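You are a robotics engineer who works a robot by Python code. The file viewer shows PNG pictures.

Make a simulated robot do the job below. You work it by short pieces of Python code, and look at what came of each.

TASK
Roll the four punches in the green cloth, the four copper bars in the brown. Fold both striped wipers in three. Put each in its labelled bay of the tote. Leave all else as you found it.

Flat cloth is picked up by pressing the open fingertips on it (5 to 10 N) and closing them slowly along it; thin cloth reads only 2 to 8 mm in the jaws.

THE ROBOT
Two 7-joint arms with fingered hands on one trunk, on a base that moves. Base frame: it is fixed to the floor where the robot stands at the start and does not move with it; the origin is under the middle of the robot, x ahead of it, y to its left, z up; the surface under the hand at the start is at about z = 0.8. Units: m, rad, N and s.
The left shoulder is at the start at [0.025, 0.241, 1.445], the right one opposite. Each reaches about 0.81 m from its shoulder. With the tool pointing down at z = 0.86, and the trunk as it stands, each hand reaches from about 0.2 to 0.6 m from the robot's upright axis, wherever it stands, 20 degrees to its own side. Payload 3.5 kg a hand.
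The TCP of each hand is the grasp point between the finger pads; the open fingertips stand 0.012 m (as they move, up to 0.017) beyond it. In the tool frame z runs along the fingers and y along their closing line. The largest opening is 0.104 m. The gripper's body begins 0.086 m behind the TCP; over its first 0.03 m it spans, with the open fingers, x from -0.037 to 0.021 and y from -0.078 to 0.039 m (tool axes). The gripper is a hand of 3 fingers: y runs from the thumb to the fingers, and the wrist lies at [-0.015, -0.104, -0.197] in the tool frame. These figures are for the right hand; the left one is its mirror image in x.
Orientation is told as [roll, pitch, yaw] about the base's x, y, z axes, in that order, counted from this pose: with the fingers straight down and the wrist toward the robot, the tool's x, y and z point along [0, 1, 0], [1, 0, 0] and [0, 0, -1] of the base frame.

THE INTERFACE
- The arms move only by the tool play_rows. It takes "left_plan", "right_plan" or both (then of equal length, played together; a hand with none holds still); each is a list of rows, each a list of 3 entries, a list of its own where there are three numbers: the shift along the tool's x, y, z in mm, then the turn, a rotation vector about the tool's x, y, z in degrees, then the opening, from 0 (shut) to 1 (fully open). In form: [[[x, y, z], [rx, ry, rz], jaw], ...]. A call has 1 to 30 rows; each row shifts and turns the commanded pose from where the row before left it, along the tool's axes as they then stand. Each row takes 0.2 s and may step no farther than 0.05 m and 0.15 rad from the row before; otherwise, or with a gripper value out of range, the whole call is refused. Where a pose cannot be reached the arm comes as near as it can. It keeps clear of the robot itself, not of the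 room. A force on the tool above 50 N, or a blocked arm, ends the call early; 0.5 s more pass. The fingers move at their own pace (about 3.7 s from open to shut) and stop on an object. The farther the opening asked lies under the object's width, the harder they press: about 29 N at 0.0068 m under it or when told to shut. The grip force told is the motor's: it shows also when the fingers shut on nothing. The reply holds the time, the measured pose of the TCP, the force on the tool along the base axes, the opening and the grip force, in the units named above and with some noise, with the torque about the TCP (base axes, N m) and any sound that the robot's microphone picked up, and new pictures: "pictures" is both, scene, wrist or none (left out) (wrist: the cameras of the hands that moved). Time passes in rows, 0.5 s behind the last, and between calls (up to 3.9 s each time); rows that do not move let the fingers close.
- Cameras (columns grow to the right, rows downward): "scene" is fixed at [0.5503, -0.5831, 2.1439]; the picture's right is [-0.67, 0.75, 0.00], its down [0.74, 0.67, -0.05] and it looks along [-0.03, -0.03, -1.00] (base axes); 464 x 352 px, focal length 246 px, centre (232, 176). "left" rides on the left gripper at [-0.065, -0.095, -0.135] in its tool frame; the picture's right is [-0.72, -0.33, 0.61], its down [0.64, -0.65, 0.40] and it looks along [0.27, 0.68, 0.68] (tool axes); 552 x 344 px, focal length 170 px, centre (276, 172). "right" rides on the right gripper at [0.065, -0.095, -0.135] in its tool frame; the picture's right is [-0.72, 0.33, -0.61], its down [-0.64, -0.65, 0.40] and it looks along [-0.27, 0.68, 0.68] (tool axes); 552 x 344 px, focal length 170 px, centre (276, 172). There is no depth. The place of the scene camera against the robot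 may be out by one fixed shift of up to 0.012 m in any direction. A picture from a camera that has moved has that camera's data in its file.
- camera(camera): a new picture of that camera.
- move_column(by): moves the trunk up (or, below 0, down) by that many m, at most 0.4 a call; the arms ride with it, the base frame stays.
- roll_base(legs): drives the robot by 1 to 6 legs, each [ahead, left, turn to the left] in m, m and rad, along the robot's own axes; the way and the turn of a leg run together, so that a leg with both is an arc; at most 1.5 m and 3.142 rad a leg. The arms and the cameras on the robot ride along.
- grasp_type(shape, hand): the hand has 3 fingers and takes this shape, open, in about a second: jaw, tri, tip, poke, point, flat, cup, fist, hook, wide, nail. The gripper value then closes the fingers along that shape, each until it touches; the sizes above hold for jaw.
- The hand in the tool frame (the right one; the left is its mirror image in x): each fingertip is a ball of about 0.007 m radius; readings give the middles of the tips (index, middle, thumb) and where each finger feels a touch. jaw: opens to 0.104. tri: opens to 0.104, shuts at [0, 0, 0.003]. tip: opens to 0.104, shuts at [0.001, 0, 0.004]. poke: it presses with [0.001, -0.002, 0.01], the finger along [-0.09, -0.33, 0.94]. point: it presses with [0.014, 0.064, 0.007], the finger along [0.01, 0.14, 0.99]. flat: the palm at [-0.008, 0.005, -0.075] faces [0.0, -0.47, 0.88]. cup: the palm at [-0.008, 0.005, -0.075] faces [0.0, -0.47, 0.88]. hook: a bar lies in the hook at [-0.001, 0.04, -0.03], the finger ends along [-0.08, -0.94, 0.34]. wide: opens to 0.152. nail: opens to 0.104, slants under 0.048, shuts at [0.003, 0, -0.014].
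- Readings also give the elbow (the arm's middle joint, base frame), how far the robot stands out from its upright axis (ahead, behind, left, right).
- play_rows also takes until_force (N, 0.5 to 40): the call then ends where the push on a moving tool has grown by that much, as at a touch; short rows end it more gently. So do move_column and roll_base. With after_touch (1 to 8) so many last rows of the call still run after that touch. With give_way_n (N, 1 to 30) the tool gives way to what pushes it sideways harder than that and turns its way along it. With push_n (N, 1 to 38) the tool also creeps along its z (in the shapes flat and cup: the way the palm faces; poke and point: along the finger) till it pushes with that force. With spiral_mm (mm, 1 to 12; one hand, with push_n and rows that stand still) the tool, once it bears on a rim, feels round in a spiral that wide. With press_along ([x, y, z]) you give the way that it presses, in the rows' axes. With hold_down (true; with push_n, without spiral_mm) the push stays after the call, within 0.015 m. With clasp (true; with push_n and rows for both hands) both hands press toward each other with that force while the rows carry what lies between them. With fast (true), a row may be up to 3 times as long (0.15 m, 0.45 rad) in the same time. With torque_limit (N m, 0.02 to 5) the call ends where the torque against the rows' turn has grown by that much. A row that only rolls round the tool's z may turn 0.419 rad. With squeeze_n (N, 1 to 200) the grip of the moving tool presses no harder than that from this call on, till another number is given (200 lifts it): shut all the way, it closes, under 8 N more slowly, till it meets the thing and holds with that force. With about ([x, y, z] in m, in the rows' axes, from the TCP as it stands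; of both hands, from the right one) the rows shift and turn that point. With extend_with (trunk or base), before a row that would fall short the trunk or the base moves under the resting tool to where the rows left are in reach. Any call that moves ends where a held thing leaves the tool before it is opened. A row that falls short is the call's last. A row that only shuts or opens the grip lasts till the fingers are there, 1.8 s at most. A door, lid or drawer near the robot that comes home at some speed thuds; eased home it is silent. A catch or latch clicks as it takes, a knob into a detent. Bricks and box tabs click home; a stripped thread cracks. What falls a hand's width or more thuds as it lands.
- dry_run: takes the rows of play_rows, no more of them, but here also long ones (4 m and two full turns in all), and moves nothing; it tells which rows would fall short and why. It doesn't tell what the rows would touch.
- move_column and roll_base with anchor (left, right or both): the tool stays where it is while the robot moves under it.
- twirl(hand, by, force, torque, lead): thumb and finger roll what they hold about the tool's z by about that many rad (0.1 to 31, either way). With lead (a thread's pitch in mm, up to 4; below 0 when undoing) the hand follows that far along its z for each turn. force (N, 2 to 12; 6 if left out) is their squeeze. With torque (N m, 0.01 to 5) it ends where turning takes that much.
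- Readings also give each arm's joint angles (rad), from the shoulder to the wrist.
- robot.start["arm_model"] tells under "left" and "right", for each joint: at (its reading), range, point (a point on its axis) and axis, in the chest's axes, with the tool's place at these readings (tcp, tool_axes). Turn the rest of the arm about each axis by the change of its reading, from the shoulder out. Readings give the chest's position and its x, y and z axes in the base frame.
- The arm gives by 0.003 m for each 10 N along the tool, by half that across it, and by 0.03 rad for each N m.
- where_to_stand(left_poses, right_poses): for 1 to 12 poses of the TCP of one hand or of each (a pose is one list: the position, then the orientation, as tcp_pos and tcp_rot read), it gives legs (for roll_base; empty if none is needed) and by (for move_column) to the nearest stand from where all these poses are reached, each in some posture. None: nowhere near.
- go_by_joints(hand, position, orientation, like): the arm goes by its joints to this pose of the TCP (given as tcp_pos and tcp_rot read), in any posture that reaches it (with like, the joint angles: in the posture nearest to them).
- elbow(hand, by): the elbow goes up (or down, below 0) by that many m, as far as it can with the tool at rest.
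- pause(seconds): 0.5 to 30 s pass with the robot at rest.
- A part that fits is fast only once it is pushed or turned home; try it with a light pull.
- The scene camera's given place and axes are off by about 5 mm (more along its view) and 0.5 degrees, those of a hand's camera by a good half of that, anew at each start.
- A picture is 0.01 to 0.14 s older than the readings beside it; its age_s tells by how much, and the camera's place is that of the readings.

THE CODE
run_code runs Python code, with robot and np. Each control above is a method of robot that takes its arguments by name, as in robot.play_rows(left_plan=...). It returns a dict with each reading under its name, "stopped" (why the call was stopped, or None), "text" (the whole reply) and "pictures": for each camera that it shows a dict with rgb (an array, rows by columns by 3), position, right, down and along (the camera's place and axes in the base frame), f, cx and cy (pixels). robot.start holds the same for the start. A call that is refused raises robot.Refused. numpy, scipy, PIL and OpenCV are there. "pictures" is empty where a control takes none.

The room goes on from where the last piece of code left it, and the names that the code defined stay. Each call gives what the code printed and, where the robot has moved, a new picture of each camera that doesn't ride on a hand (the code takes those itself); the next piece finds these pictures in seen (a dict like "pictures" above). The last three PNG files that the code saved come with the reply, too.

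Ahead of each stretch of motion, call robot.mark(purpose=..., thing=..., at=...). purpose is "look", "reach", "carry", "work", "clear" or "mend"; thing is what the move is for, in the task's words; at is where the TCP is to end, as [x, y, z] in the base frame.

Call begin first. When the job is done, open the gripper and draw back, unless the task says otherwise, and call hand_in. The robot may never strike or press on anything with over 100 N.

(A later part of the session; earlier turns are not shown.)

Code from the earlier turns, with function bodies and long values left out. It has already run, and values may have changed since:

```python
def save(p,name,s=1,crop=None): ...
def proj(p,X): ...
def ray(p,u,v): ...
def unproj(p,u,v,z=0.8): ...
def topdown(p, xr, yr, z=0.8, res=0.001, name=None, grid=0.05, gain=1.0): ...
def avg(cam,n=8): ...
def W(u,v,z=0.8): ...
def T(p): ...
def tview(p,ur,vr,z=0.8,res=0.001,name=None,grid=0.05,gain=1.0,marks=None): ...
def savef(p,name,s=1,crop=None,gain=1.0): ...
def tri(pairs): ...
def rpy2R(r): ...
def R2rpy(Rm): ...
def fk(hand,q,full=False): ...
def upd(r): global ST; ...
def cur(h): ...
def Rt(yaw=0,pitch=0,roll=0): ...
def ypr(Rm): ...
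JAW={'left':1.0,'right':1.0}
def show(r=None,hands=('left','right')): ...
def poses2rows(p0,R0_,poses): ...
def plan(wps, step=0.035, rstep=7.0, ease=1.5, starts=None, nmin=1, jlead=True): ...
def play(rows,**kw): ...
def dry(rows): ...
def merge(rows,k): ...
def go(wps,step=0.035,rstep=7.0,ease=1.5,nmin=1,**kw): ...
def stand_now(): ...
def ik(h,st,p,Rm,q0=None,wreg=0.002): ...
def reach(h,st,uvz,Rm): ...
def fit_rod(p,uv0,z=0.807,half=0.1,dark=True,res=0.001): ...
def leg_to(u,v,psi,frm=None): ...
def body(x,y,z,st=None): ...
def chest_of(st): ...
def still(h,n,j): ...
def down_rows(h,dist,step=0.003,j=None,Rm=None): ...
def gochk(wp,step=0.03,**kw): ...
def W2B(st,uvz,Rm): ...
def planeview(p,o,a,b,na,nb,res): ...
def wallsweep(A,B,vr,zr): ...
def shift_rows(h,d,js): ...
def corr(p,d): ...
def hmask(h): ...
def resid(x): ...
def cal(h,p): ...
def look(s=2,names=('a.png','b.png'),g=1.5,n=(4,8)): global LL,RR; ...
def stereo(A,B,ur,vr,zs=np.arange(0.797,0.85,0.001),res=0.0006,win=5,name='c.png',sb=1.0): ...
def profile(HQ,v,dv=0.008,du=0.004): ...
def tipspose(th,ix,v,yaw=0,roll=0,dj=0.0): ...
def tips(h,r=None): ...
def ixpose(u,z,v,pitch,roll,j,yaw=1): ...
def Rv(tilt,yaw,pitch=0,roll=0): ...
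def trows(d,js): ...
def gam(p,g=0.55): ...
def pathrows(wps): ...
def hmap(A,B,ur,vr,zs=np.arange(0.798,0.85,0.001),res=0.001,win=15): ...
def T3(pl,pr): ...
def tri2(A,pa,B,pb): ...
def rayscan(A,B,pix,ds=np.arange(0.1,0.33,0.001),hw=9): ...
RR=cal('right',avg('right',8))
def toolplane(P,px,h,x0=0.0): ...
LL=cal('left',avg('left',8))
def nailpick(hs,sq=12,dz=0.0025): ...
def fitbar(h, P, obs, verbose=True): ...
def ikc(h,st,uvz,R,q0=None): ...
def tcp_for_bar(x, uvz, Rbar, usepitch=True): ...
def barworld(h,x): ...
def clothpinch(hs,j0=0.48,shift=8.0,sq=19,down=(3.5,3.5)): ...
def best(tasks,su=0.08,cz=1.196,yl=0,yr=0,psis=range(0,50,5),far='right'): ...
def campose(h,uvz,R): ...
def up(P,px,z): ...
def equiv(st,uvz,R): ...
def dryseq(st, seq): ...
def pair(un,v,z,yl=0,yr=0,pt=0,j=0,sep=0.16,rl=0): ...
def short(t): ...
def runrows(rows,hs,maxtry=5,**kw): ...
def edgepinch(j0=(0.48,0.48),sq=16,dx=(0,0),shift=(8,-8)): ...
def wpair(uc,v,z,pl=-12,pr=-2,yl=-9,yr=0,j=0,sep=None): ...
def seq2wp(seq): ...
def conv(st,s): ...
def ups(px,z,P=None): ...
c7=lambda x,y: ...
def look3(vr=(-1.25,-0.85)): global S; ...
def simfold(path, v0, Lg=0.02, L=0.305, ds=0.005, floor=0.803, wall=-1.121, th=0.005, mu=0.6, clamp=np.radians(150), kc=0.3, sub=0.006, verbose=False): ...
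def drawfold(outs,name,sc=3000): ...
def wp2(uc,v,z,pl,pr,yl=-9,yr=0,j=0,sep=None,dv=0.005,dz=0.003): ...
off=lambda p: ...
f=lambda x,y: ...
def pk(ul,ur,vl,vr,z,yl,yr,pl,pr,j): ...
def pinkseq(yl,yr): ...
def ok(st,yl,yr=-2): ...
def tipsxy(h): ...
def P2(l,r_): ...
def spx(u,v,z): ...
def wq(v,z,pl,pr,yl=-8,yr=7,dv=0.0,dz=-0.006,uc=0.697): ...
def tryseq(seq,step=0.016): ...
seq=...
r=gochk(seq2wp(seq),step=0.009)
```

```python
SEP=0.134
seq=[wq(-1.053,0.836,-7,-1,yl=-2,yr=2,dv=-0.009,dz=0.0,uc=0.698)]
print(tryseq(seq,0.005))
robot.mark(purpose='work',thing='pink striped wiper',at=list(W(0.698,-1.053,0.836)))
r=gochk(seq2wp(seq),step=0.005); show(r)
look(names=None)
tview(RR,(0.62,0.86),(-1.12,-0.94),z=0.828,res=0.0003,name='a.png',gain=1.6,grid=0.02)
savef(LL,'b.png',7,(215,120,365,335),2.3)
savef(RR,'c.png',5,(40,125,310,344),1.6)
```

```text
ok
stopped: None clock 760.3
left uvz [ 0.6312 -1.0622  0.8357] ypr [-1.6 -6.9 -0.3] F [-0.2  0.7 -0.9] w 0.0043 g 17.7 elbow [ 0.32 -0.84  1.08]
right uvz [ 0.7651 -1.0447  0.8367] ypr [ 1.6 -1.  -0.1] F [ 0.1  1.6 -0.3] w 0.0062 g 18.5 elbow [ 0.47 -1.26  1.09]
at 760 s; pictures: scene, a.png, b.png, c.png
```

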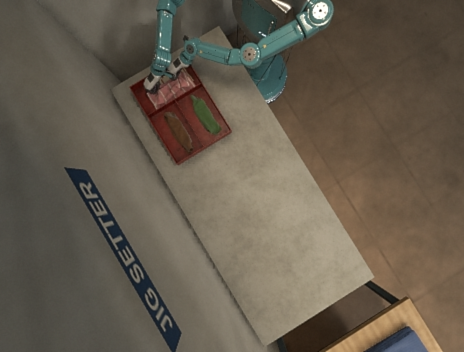

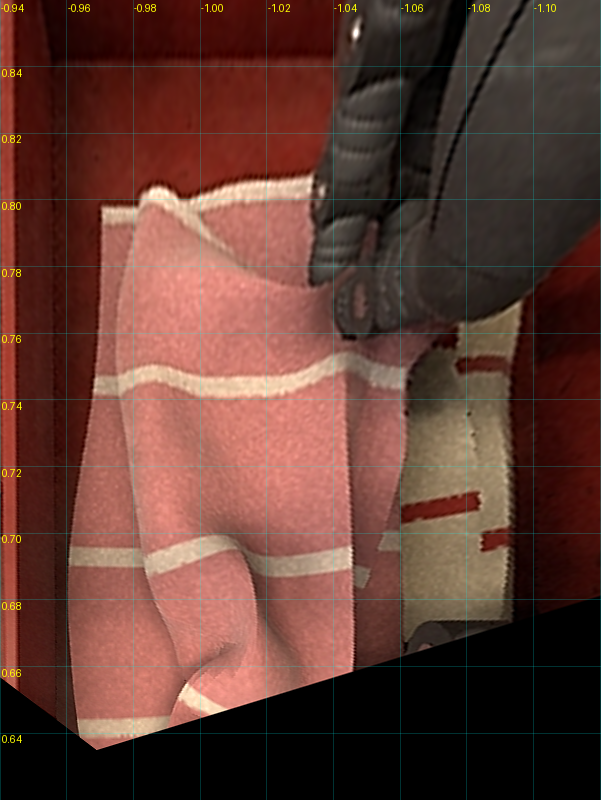

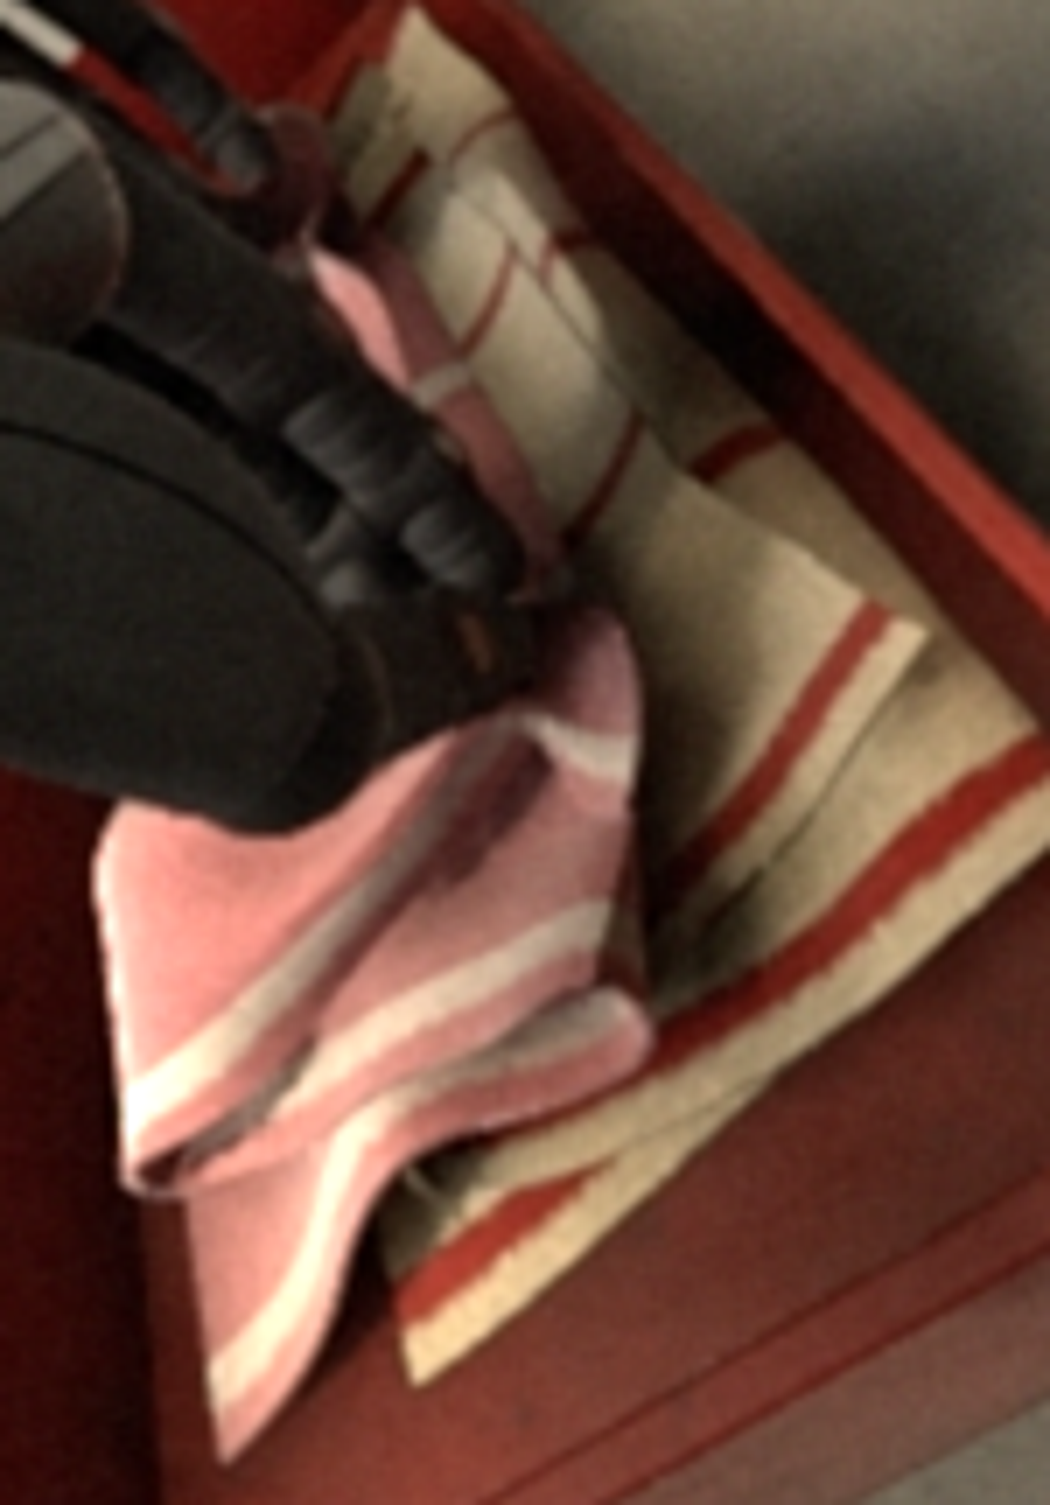

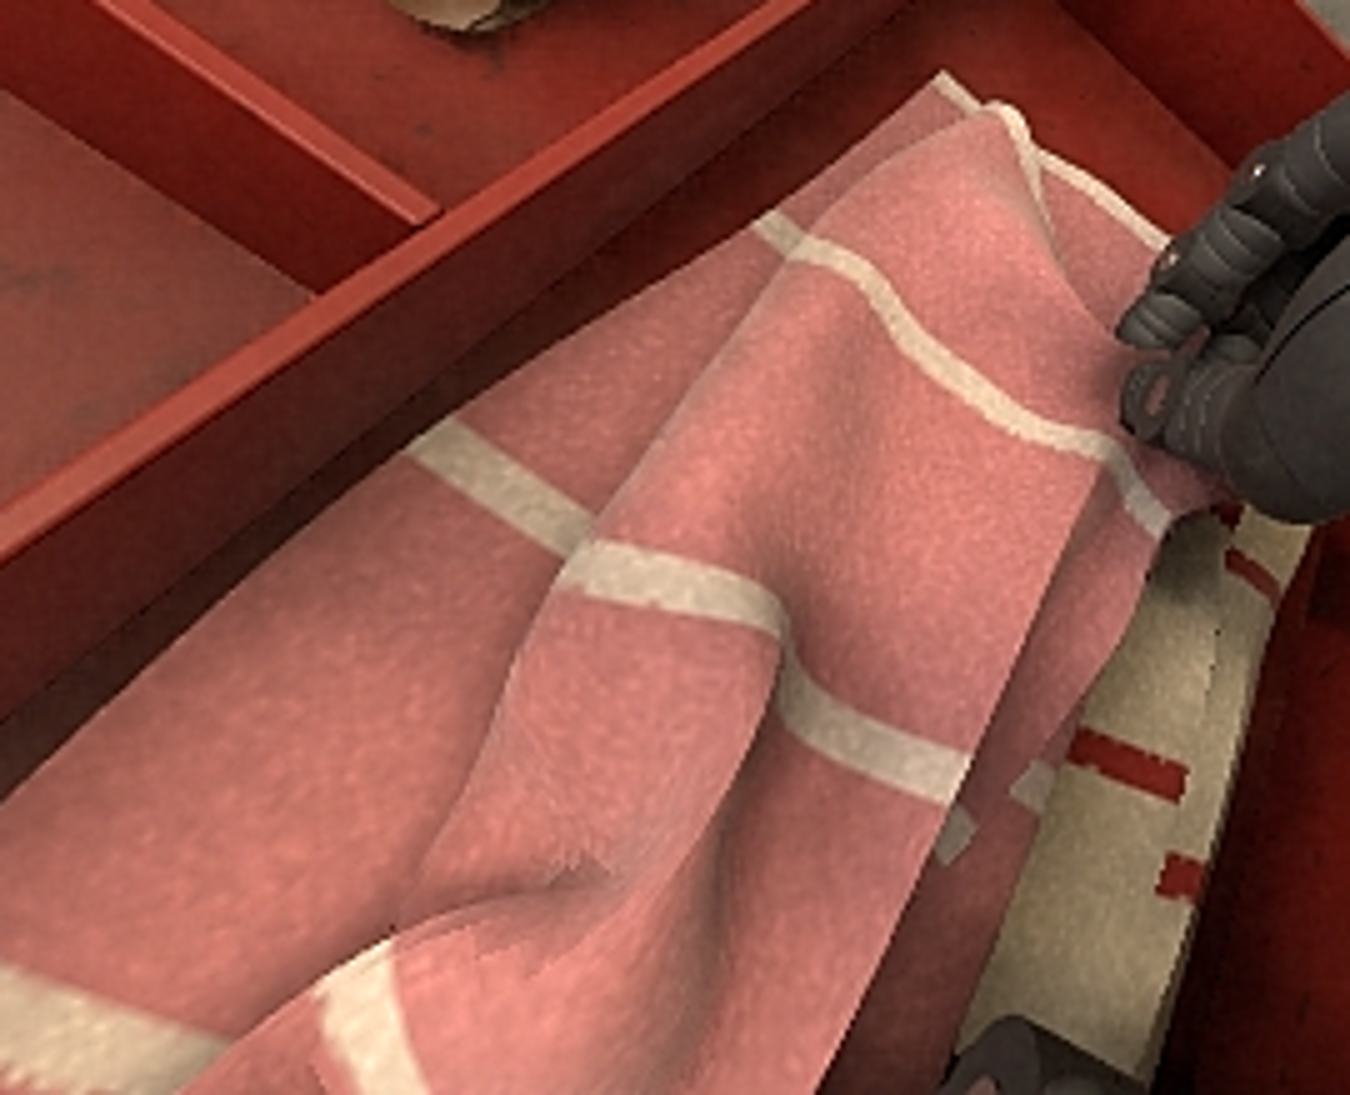

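```python
robot.mark(purpose='work',thing='pink striped wiper',at=list(W(0.697,-1.046,0.826)))
n=7
wl=[((0.631-0.003*i/n,-1.062+0.009*min(1,i/5),0.8357-0.0115*i/n),Rt(-2,-7+2*i/n),0) for i in range(1,n+1)]
wr=[((0.765-0.003*i/n,-1.0447+0.005*min(1,i/5),0.8367-0.0115*i/n),Rt(1,-1),0) for i in range(1,n+1)]
rows=pathrows({'left':wl,'right':wr}); t=dry(rows)['text']; print(t.split('\n')[0])
if t.startswith('every'):
    r=play(rows,until_force=4); show(r)
    for h in ('left','right'): tips(h,r)
    look(names=None)
    tview(RR,(0.62,0.86),(-1.12,-0.94),z=0.824,res=0.0003,name='a.png',gain=1.6,grid=0.02)
    savef(LL,'b.png',7,(215,120,365,335),2.3)
```

```text
every row is in reach
stopped: stopped in row 7 (right hand): the force on the tool changed by as much as was asked; the commanded pose now lies on the row's line, as far along as the tool got clock 762.5
left uvz [ 0.628  -1.0532  0.825 ] ypr [-2.2 -5.2  0.2] F [-0.7  0.4  0.6] w 0.0043 g 18.1 elbow [ 0.32 -0.84  1.07]
right uvz [ 0.7626 -1.0391  0.8281] ypr [ 1.2 -1.  -0. ] F [-0.6  0.6  1.9] w 0.0062 g 18.3 elbow [ 0.47 -1.25  1.09]
left index [ 0.6358 -1.0589  0.8222] thumb [ 0.6243 -1.0523  0.8239] touch []
right index [ 0.7731 -1.0318  0.8247] thumb [ 0.7617 -1.039   0.8279] touch []
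at 762 s; pictures: scene, a.png, b.png
```

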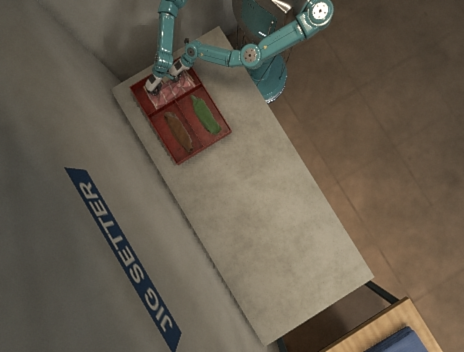

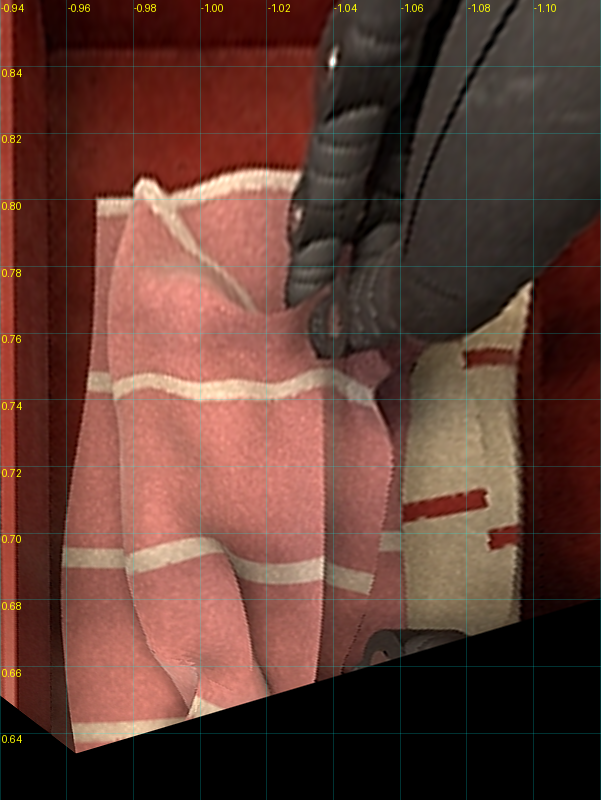

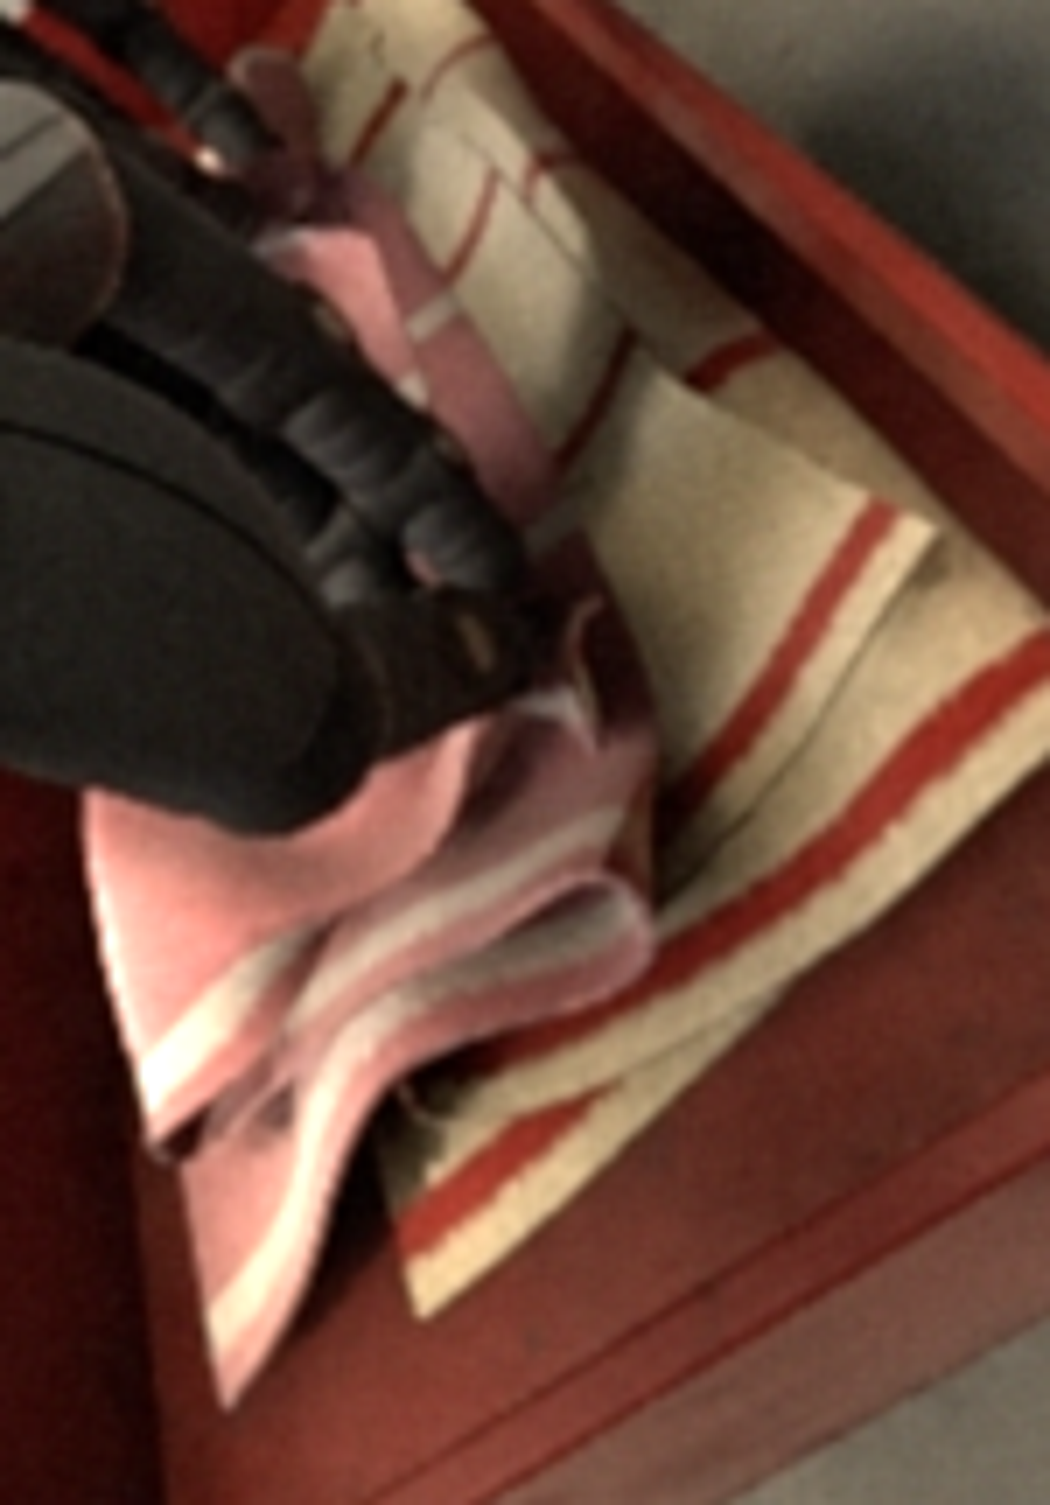

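```python
robot.mark(purpose='work',thing='pink striped wiper',at=list(W(0.61,-1.052,0.826)))
n=8; wl=[];wr=[]
for i in range(1,n+1):
    f=i/n; j=0.06+f*(0.42-0.06)
    wl.append(((0.628-0.018*f,-1.053+0.002*f,0.825+0.001*min(1,2*f)),Rt(-2,-5+3*f),j))
    wr.append(((0.7626,-1.039,0.8272),Rt(1,-1),0))
rows=pathrows({'left':wl,'right':wr}); t=dry(rows)['text']; print(t.split('\n')[0])
if t.startswith('every'):
    r=play(rows); show(r)
    for h in ('left','right'): tips(h,r)
    look(names=None)
    savef(RR,'a.png',5,(40,125,310,344),1.6)
    savef(LL,'b.png',7,(215,120,375,344),2.3)
    S=avg('scene',8); tview(S,(0.5,0.92),(-1.2,-0.92),z=0.82,res=0.0005,name='c.png',gain=1.4)
```

```text
every row is in reach
stopped: None clock 764.5
left uvz [ 0.6105 -1.0508  0.8262] ypr [-2.1 -1.9 -0.3] F [-0.9  0.   0. ] w 0.047 g 9.8 elbow [ 0.32 -0.83  1.07]
right uvz [ 0.7626 -1.0393  0.8265] ypr [ 1.1 -1.  -0.1] F [-0.7  1.5  1.2] w 0.0062 g 17.7 elbow [ 0.47 -1.25  1.09]
left index [ 0.6382 -1.0576  0.8226] thumb [ 0.5758 -1.0496  0.8223] touch []
right index [ 0.7731 -1.032   0.8231] thumb [ 0.7617 -1.0392  0.8263] touch []
at 765 s; pictures: scene, a.png, b.png, c.png
```

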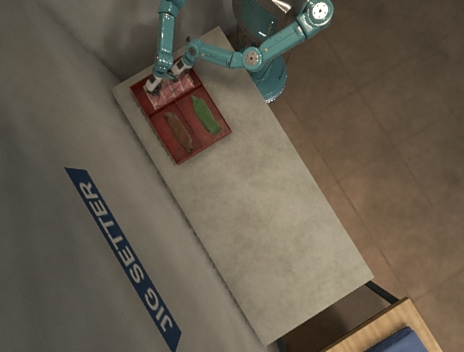

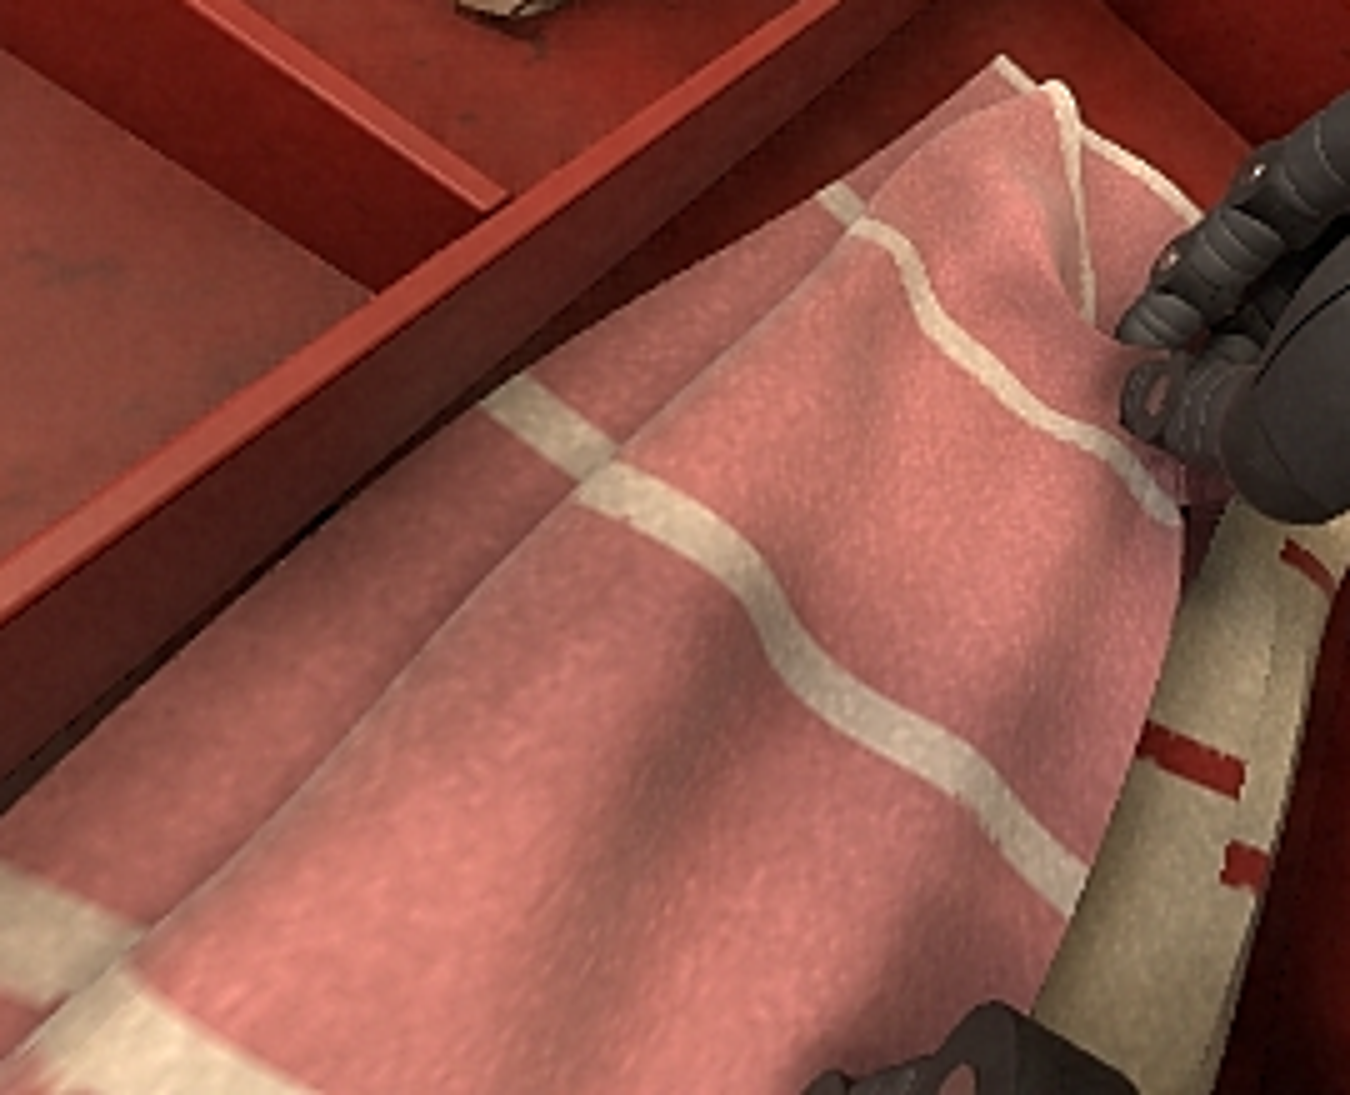

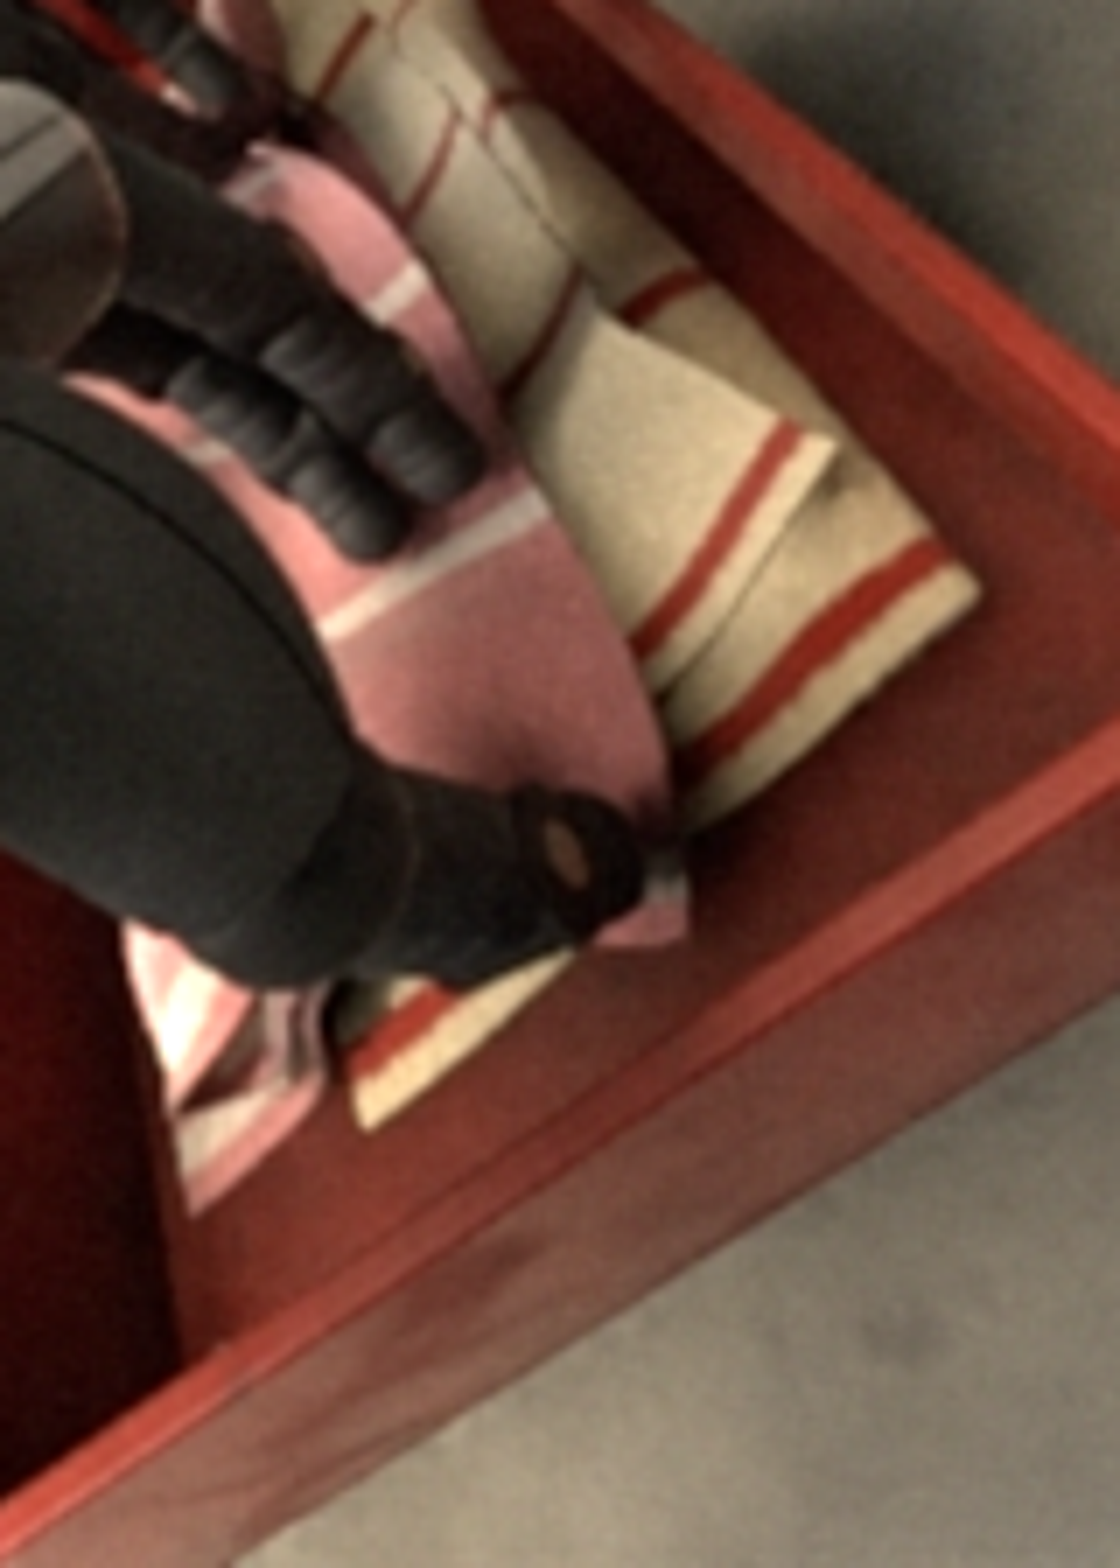

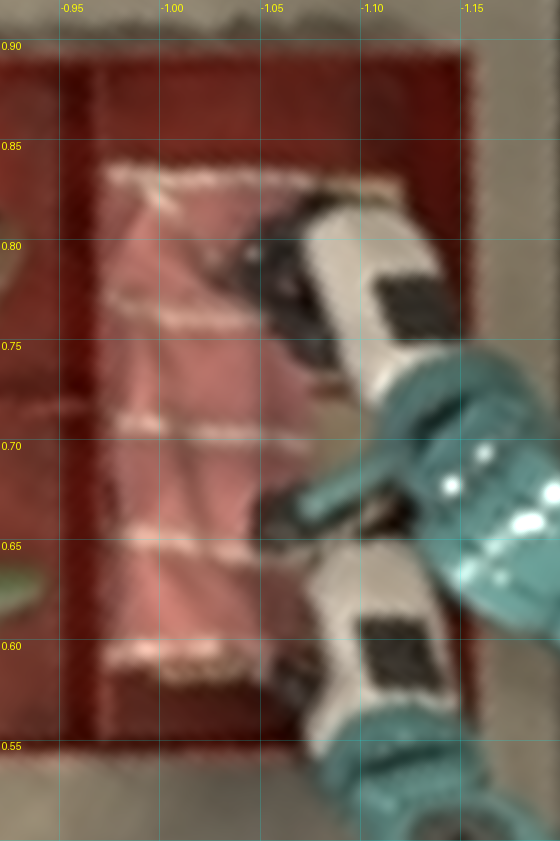

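```python
robot.mark(purpose='work',thing='pink striped wiper',at=list(W(0.781,-1.039,0.826)))
n=8; wl=[];wr=[]
for i in range(1,n+1):
    f=i/n; j=0.06+f*(0.42-0.06)
    wl.append(((0.6105,-1.0508,0.8262-0.002*min(1,i/2)),Rt(-2,-1),0.45))
    wr.append(((0.7626+0.021*f,-1.0393,0.8265),Rt(1,-1+f),j))
rows=pathrows({'left':wl,'right':wr}); t=dry(rows)['text']; print(t.split('\n')[0])
if t.startswith('every'):
    r=play(rows); show(r)
    for h in ('left','right'): tips(h,r)
    look(names=None)
    savef(RR,'a.png',5,(60,125,320,344),1.6)
    tview(RR,(0.68,0.86),(-1.12,-0.94),z=0.822,res=0.0002,name='b.png',gain=1.6,grid=0.02)
    S=avg('scene',8); tview(S,(0.5,0.92),(-1.2,-0.92),z=0.82,res=0.0005,name='c.png',gain=1.4)
```

```text
every row is in reach
stopped: None clock 766.7
left uvz [ 0.6103 -1.0506  0.824 ] ypr [-2.1 -1.   0.2] F [-1.   0.5  0. ] w 0.0456 g 0.1 elbow [ 0.32 -0.83  1.07]
right uvz [ 0.7835 -1.0394  0.8269] ypr [ 1.1 -0.1  0.4] F [-0.7  0.8  0.3] w 0.0429 g 0.0 elbow [ 0.47 -1.23  1.09]
left index [ 0.6401 -1.0581  0.8207] thumb [ 0.58   -1.0495  0.8213] touch []
right index [ 0.8131 -1.0326  0.8223] thumb [ 0.7529 -1.0395  0.8246] touch []
at 767 s; pictures: scene, a.png, b.png, c.png
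```

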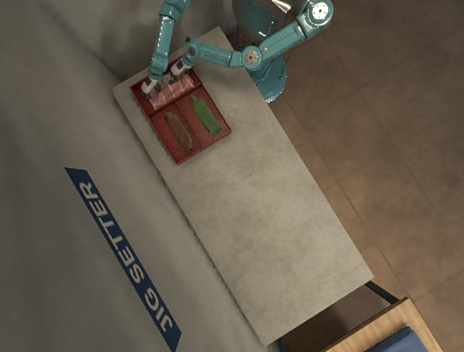

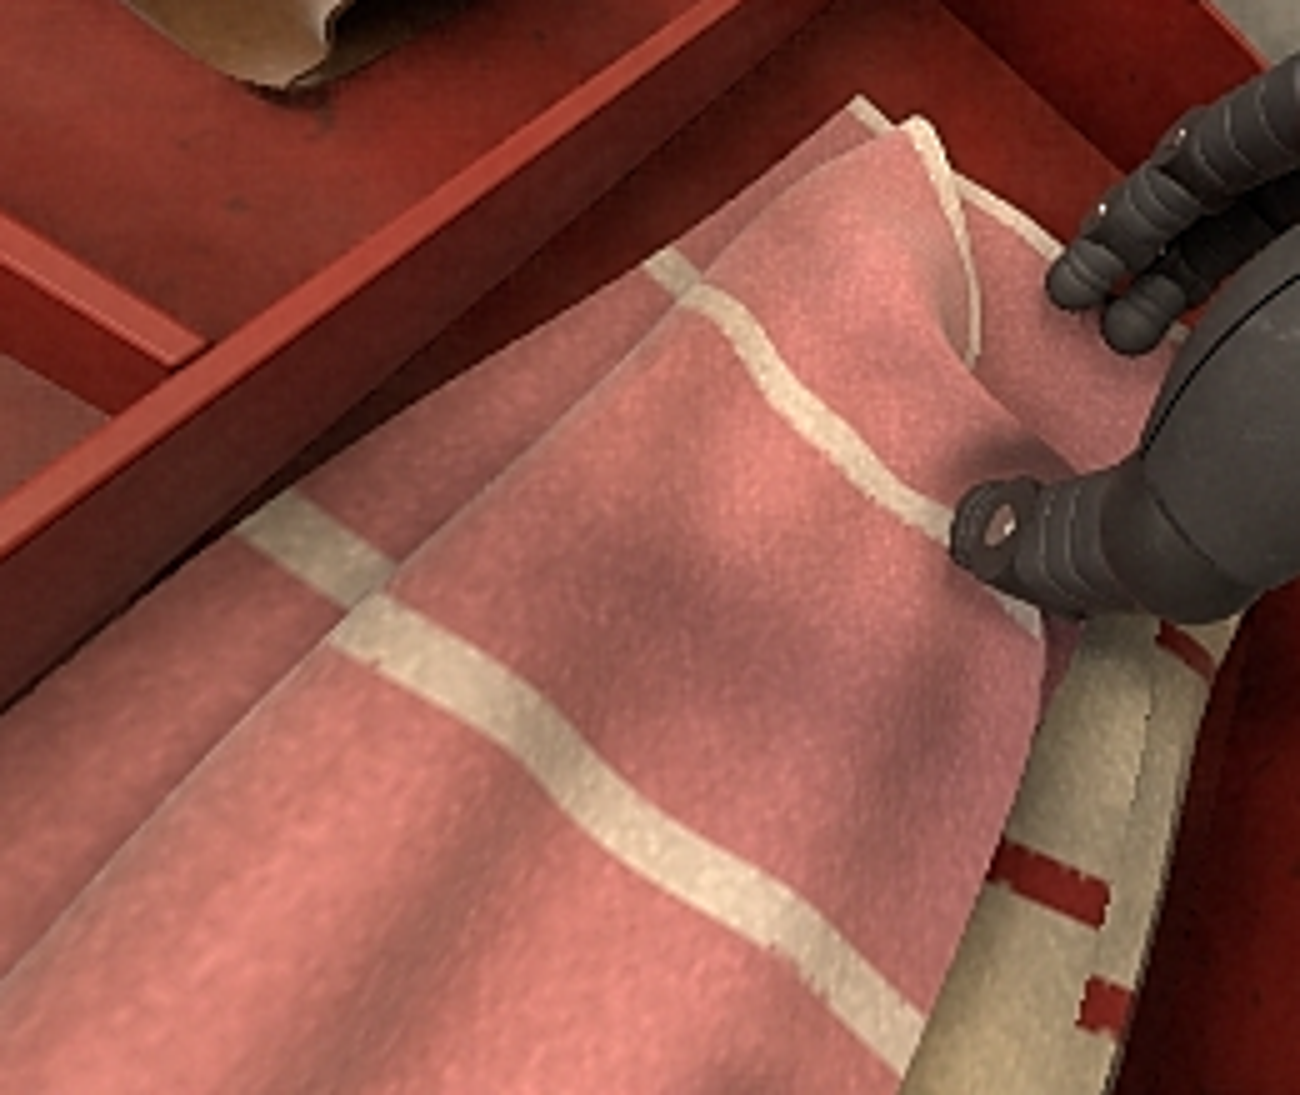

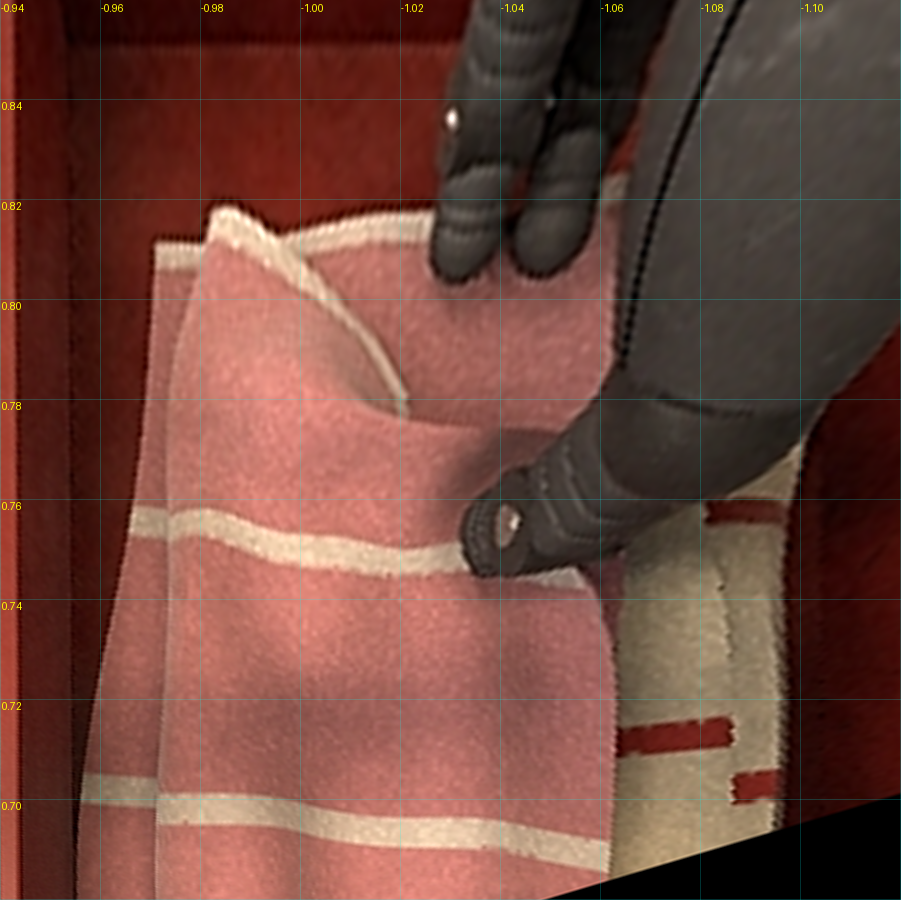

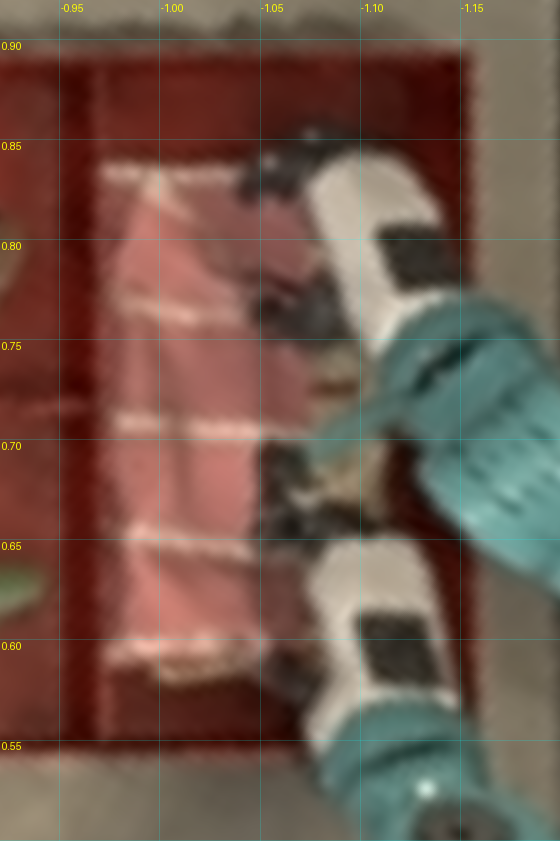

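```python
robot.mark(purpose='mend',thing='pink striped wiper',at=list(W(0.784,-1.014,0.825)))
r=gochk({'right':[((0.7835,-1.038,0.85),Rt(1,-2),0.42),((0.778,-1.02,0.895),Rt(0,-7),0.42)]},step=0.022)
r=upd(robot.grasp_type(shape='poke',hand='right')); JAW['right']=1.0
show(r); tips('right',r)
look(names=None)
savef(RR,'a.png',5,(130,150,320,330),1.6)
tview(RR,(0.68,0.86),(-1.12,-0.94),z=0.822,res=0.0002,name='b.png',gain=1.6,grid=0.02)
tview(LL,(0.54,0.86),(-1.13,-0.94),z=0.822,res=0.0004,name='c.png',gain=2.2,grid=0.02)
```

```text
stopped: None clock 769.7
left uvz [ 0.6103 -1.0506  0.824 ] ypr [-2.1 -1.   0.2] F [-1.   0.5 -0.2] w 0.0456 g 0.0 elbow [ 0.32 -0.83  1.07]
right uvz [ 0.7784 -1.0197  0.8943] ypr [-0.1 -6.8 -0.3] F [0.2 0.1 0.3] w 0.0 g 0.0 elbow [ 0.47 -1.25  1.11]
right index [ 0.7825 -1.0175  0.8907] thumb [ 0.7736 -1.0105  0.9331] touch []
at 770 s; pictures: scene, a.png, b.png, c.png
```

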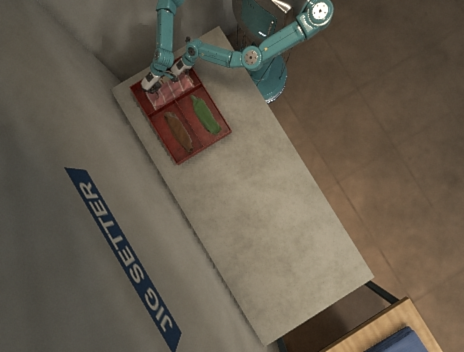

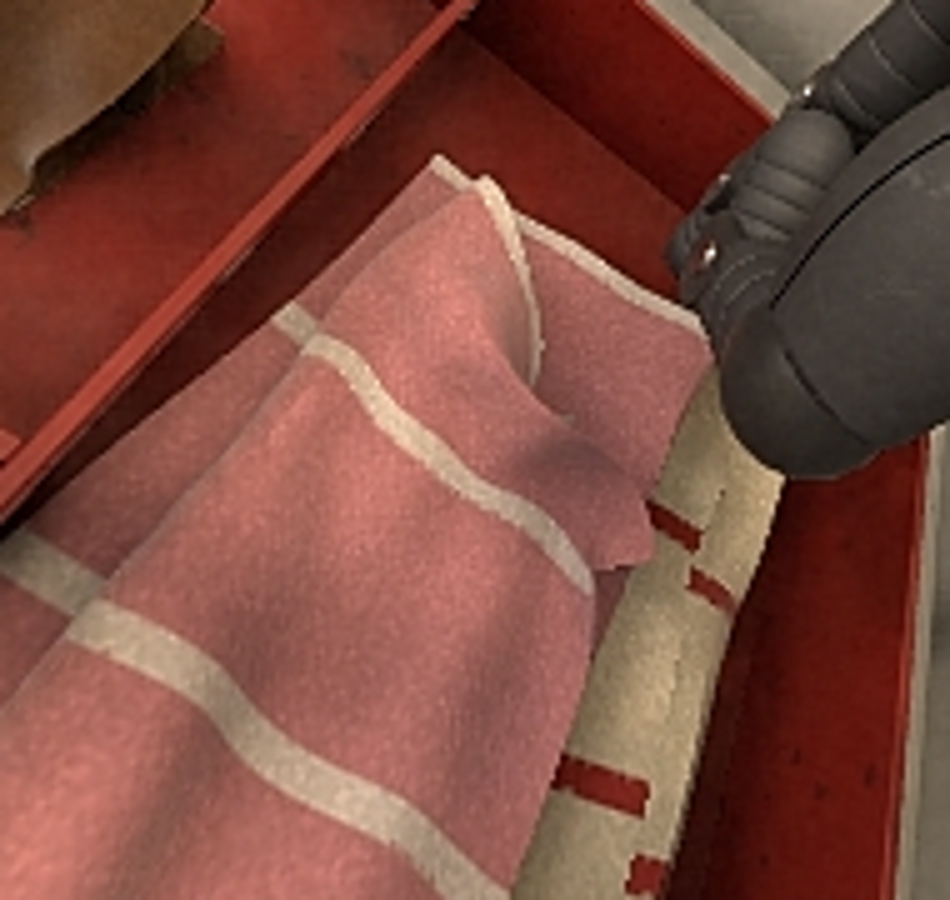

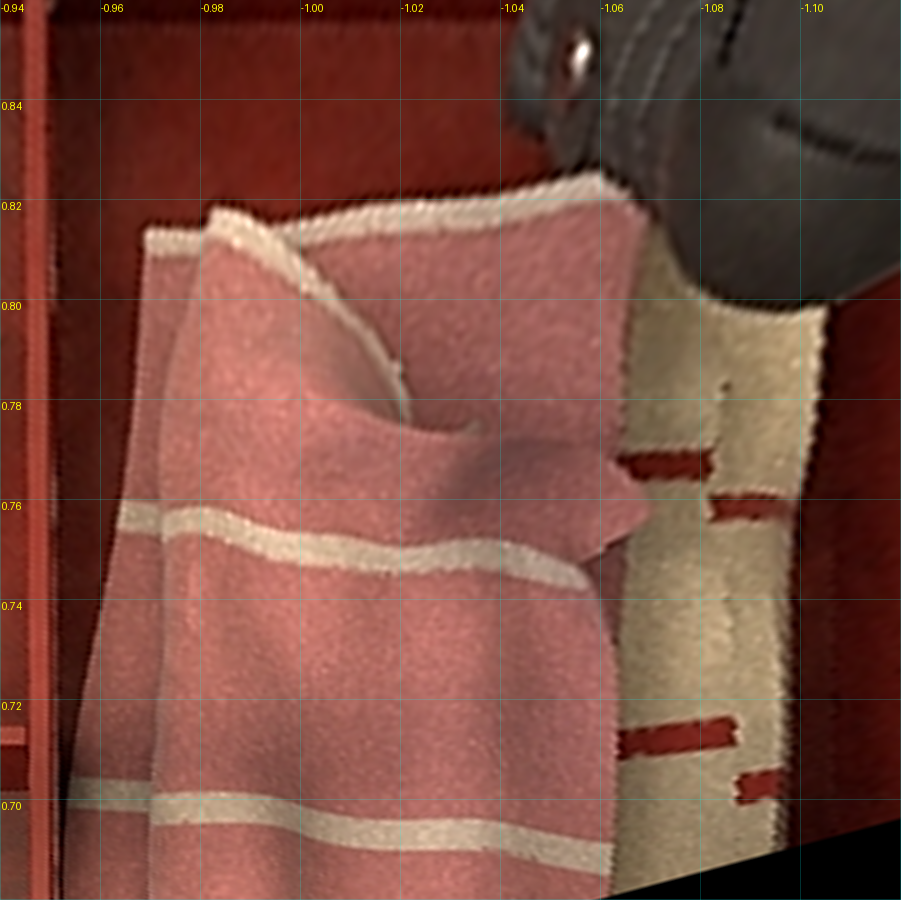

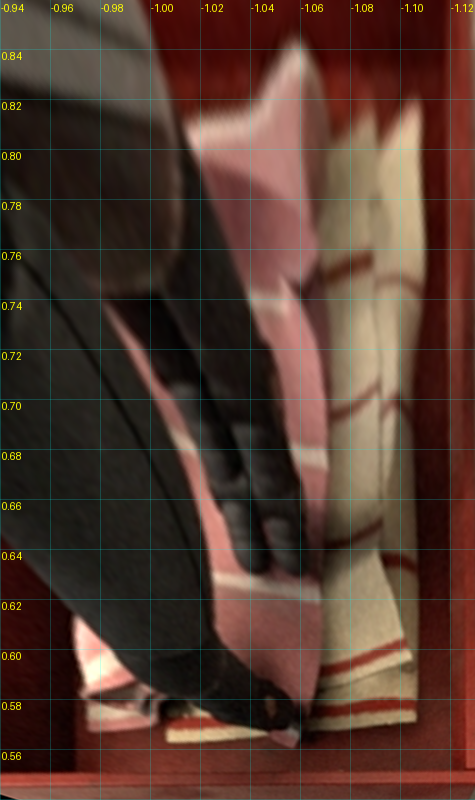

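```python
robot.mark(purpose='mend',thing='pink striped wiper',at=list(W(0.785,-1.013,0.824)))
r=gochk({'left':[((0.6105,-1.0508,0.8225),Rt(-2,-1),0.45)],'right':[((0.784,-1.013,0.835),Rt(0,-7),1.0)]},step=0.018)
zr=[0.832,0.829,0.8265,0.8245,0.823,0.822]
r=play(pathrows({'right':[((0.7845,-1.013,z),Rt(0,-7),1.0) for z in zr]}),until_force=3)
show(r); tips('right',r)
look(names=None); savef(RR,'a.png',5,(150,130,350,310),1.6)
```

```text
stopped: None clock 772.7
left uvz [ 0.6103 -1.0505  0.823 ] ypr [-2.1 -1.   0.2] F [-1.   0.1 -0.9] w 0.0456 g 0.1 elbow [ 0.32 -0.83  1.07]
right uvz [ 0.7845 -1.0121  0.8218] ypr [-0.2 -7.   0.1] F [0.2 0.5 0.4] w 0.0 g 0.0 elbow [ 0.46 -1.21  1.08]
right index [ 0.785  -1.0099  0.8189] thumb [ 0.777  -1.0067  0.8621] touch []
at 773 s; pictures: scene, a.png
```

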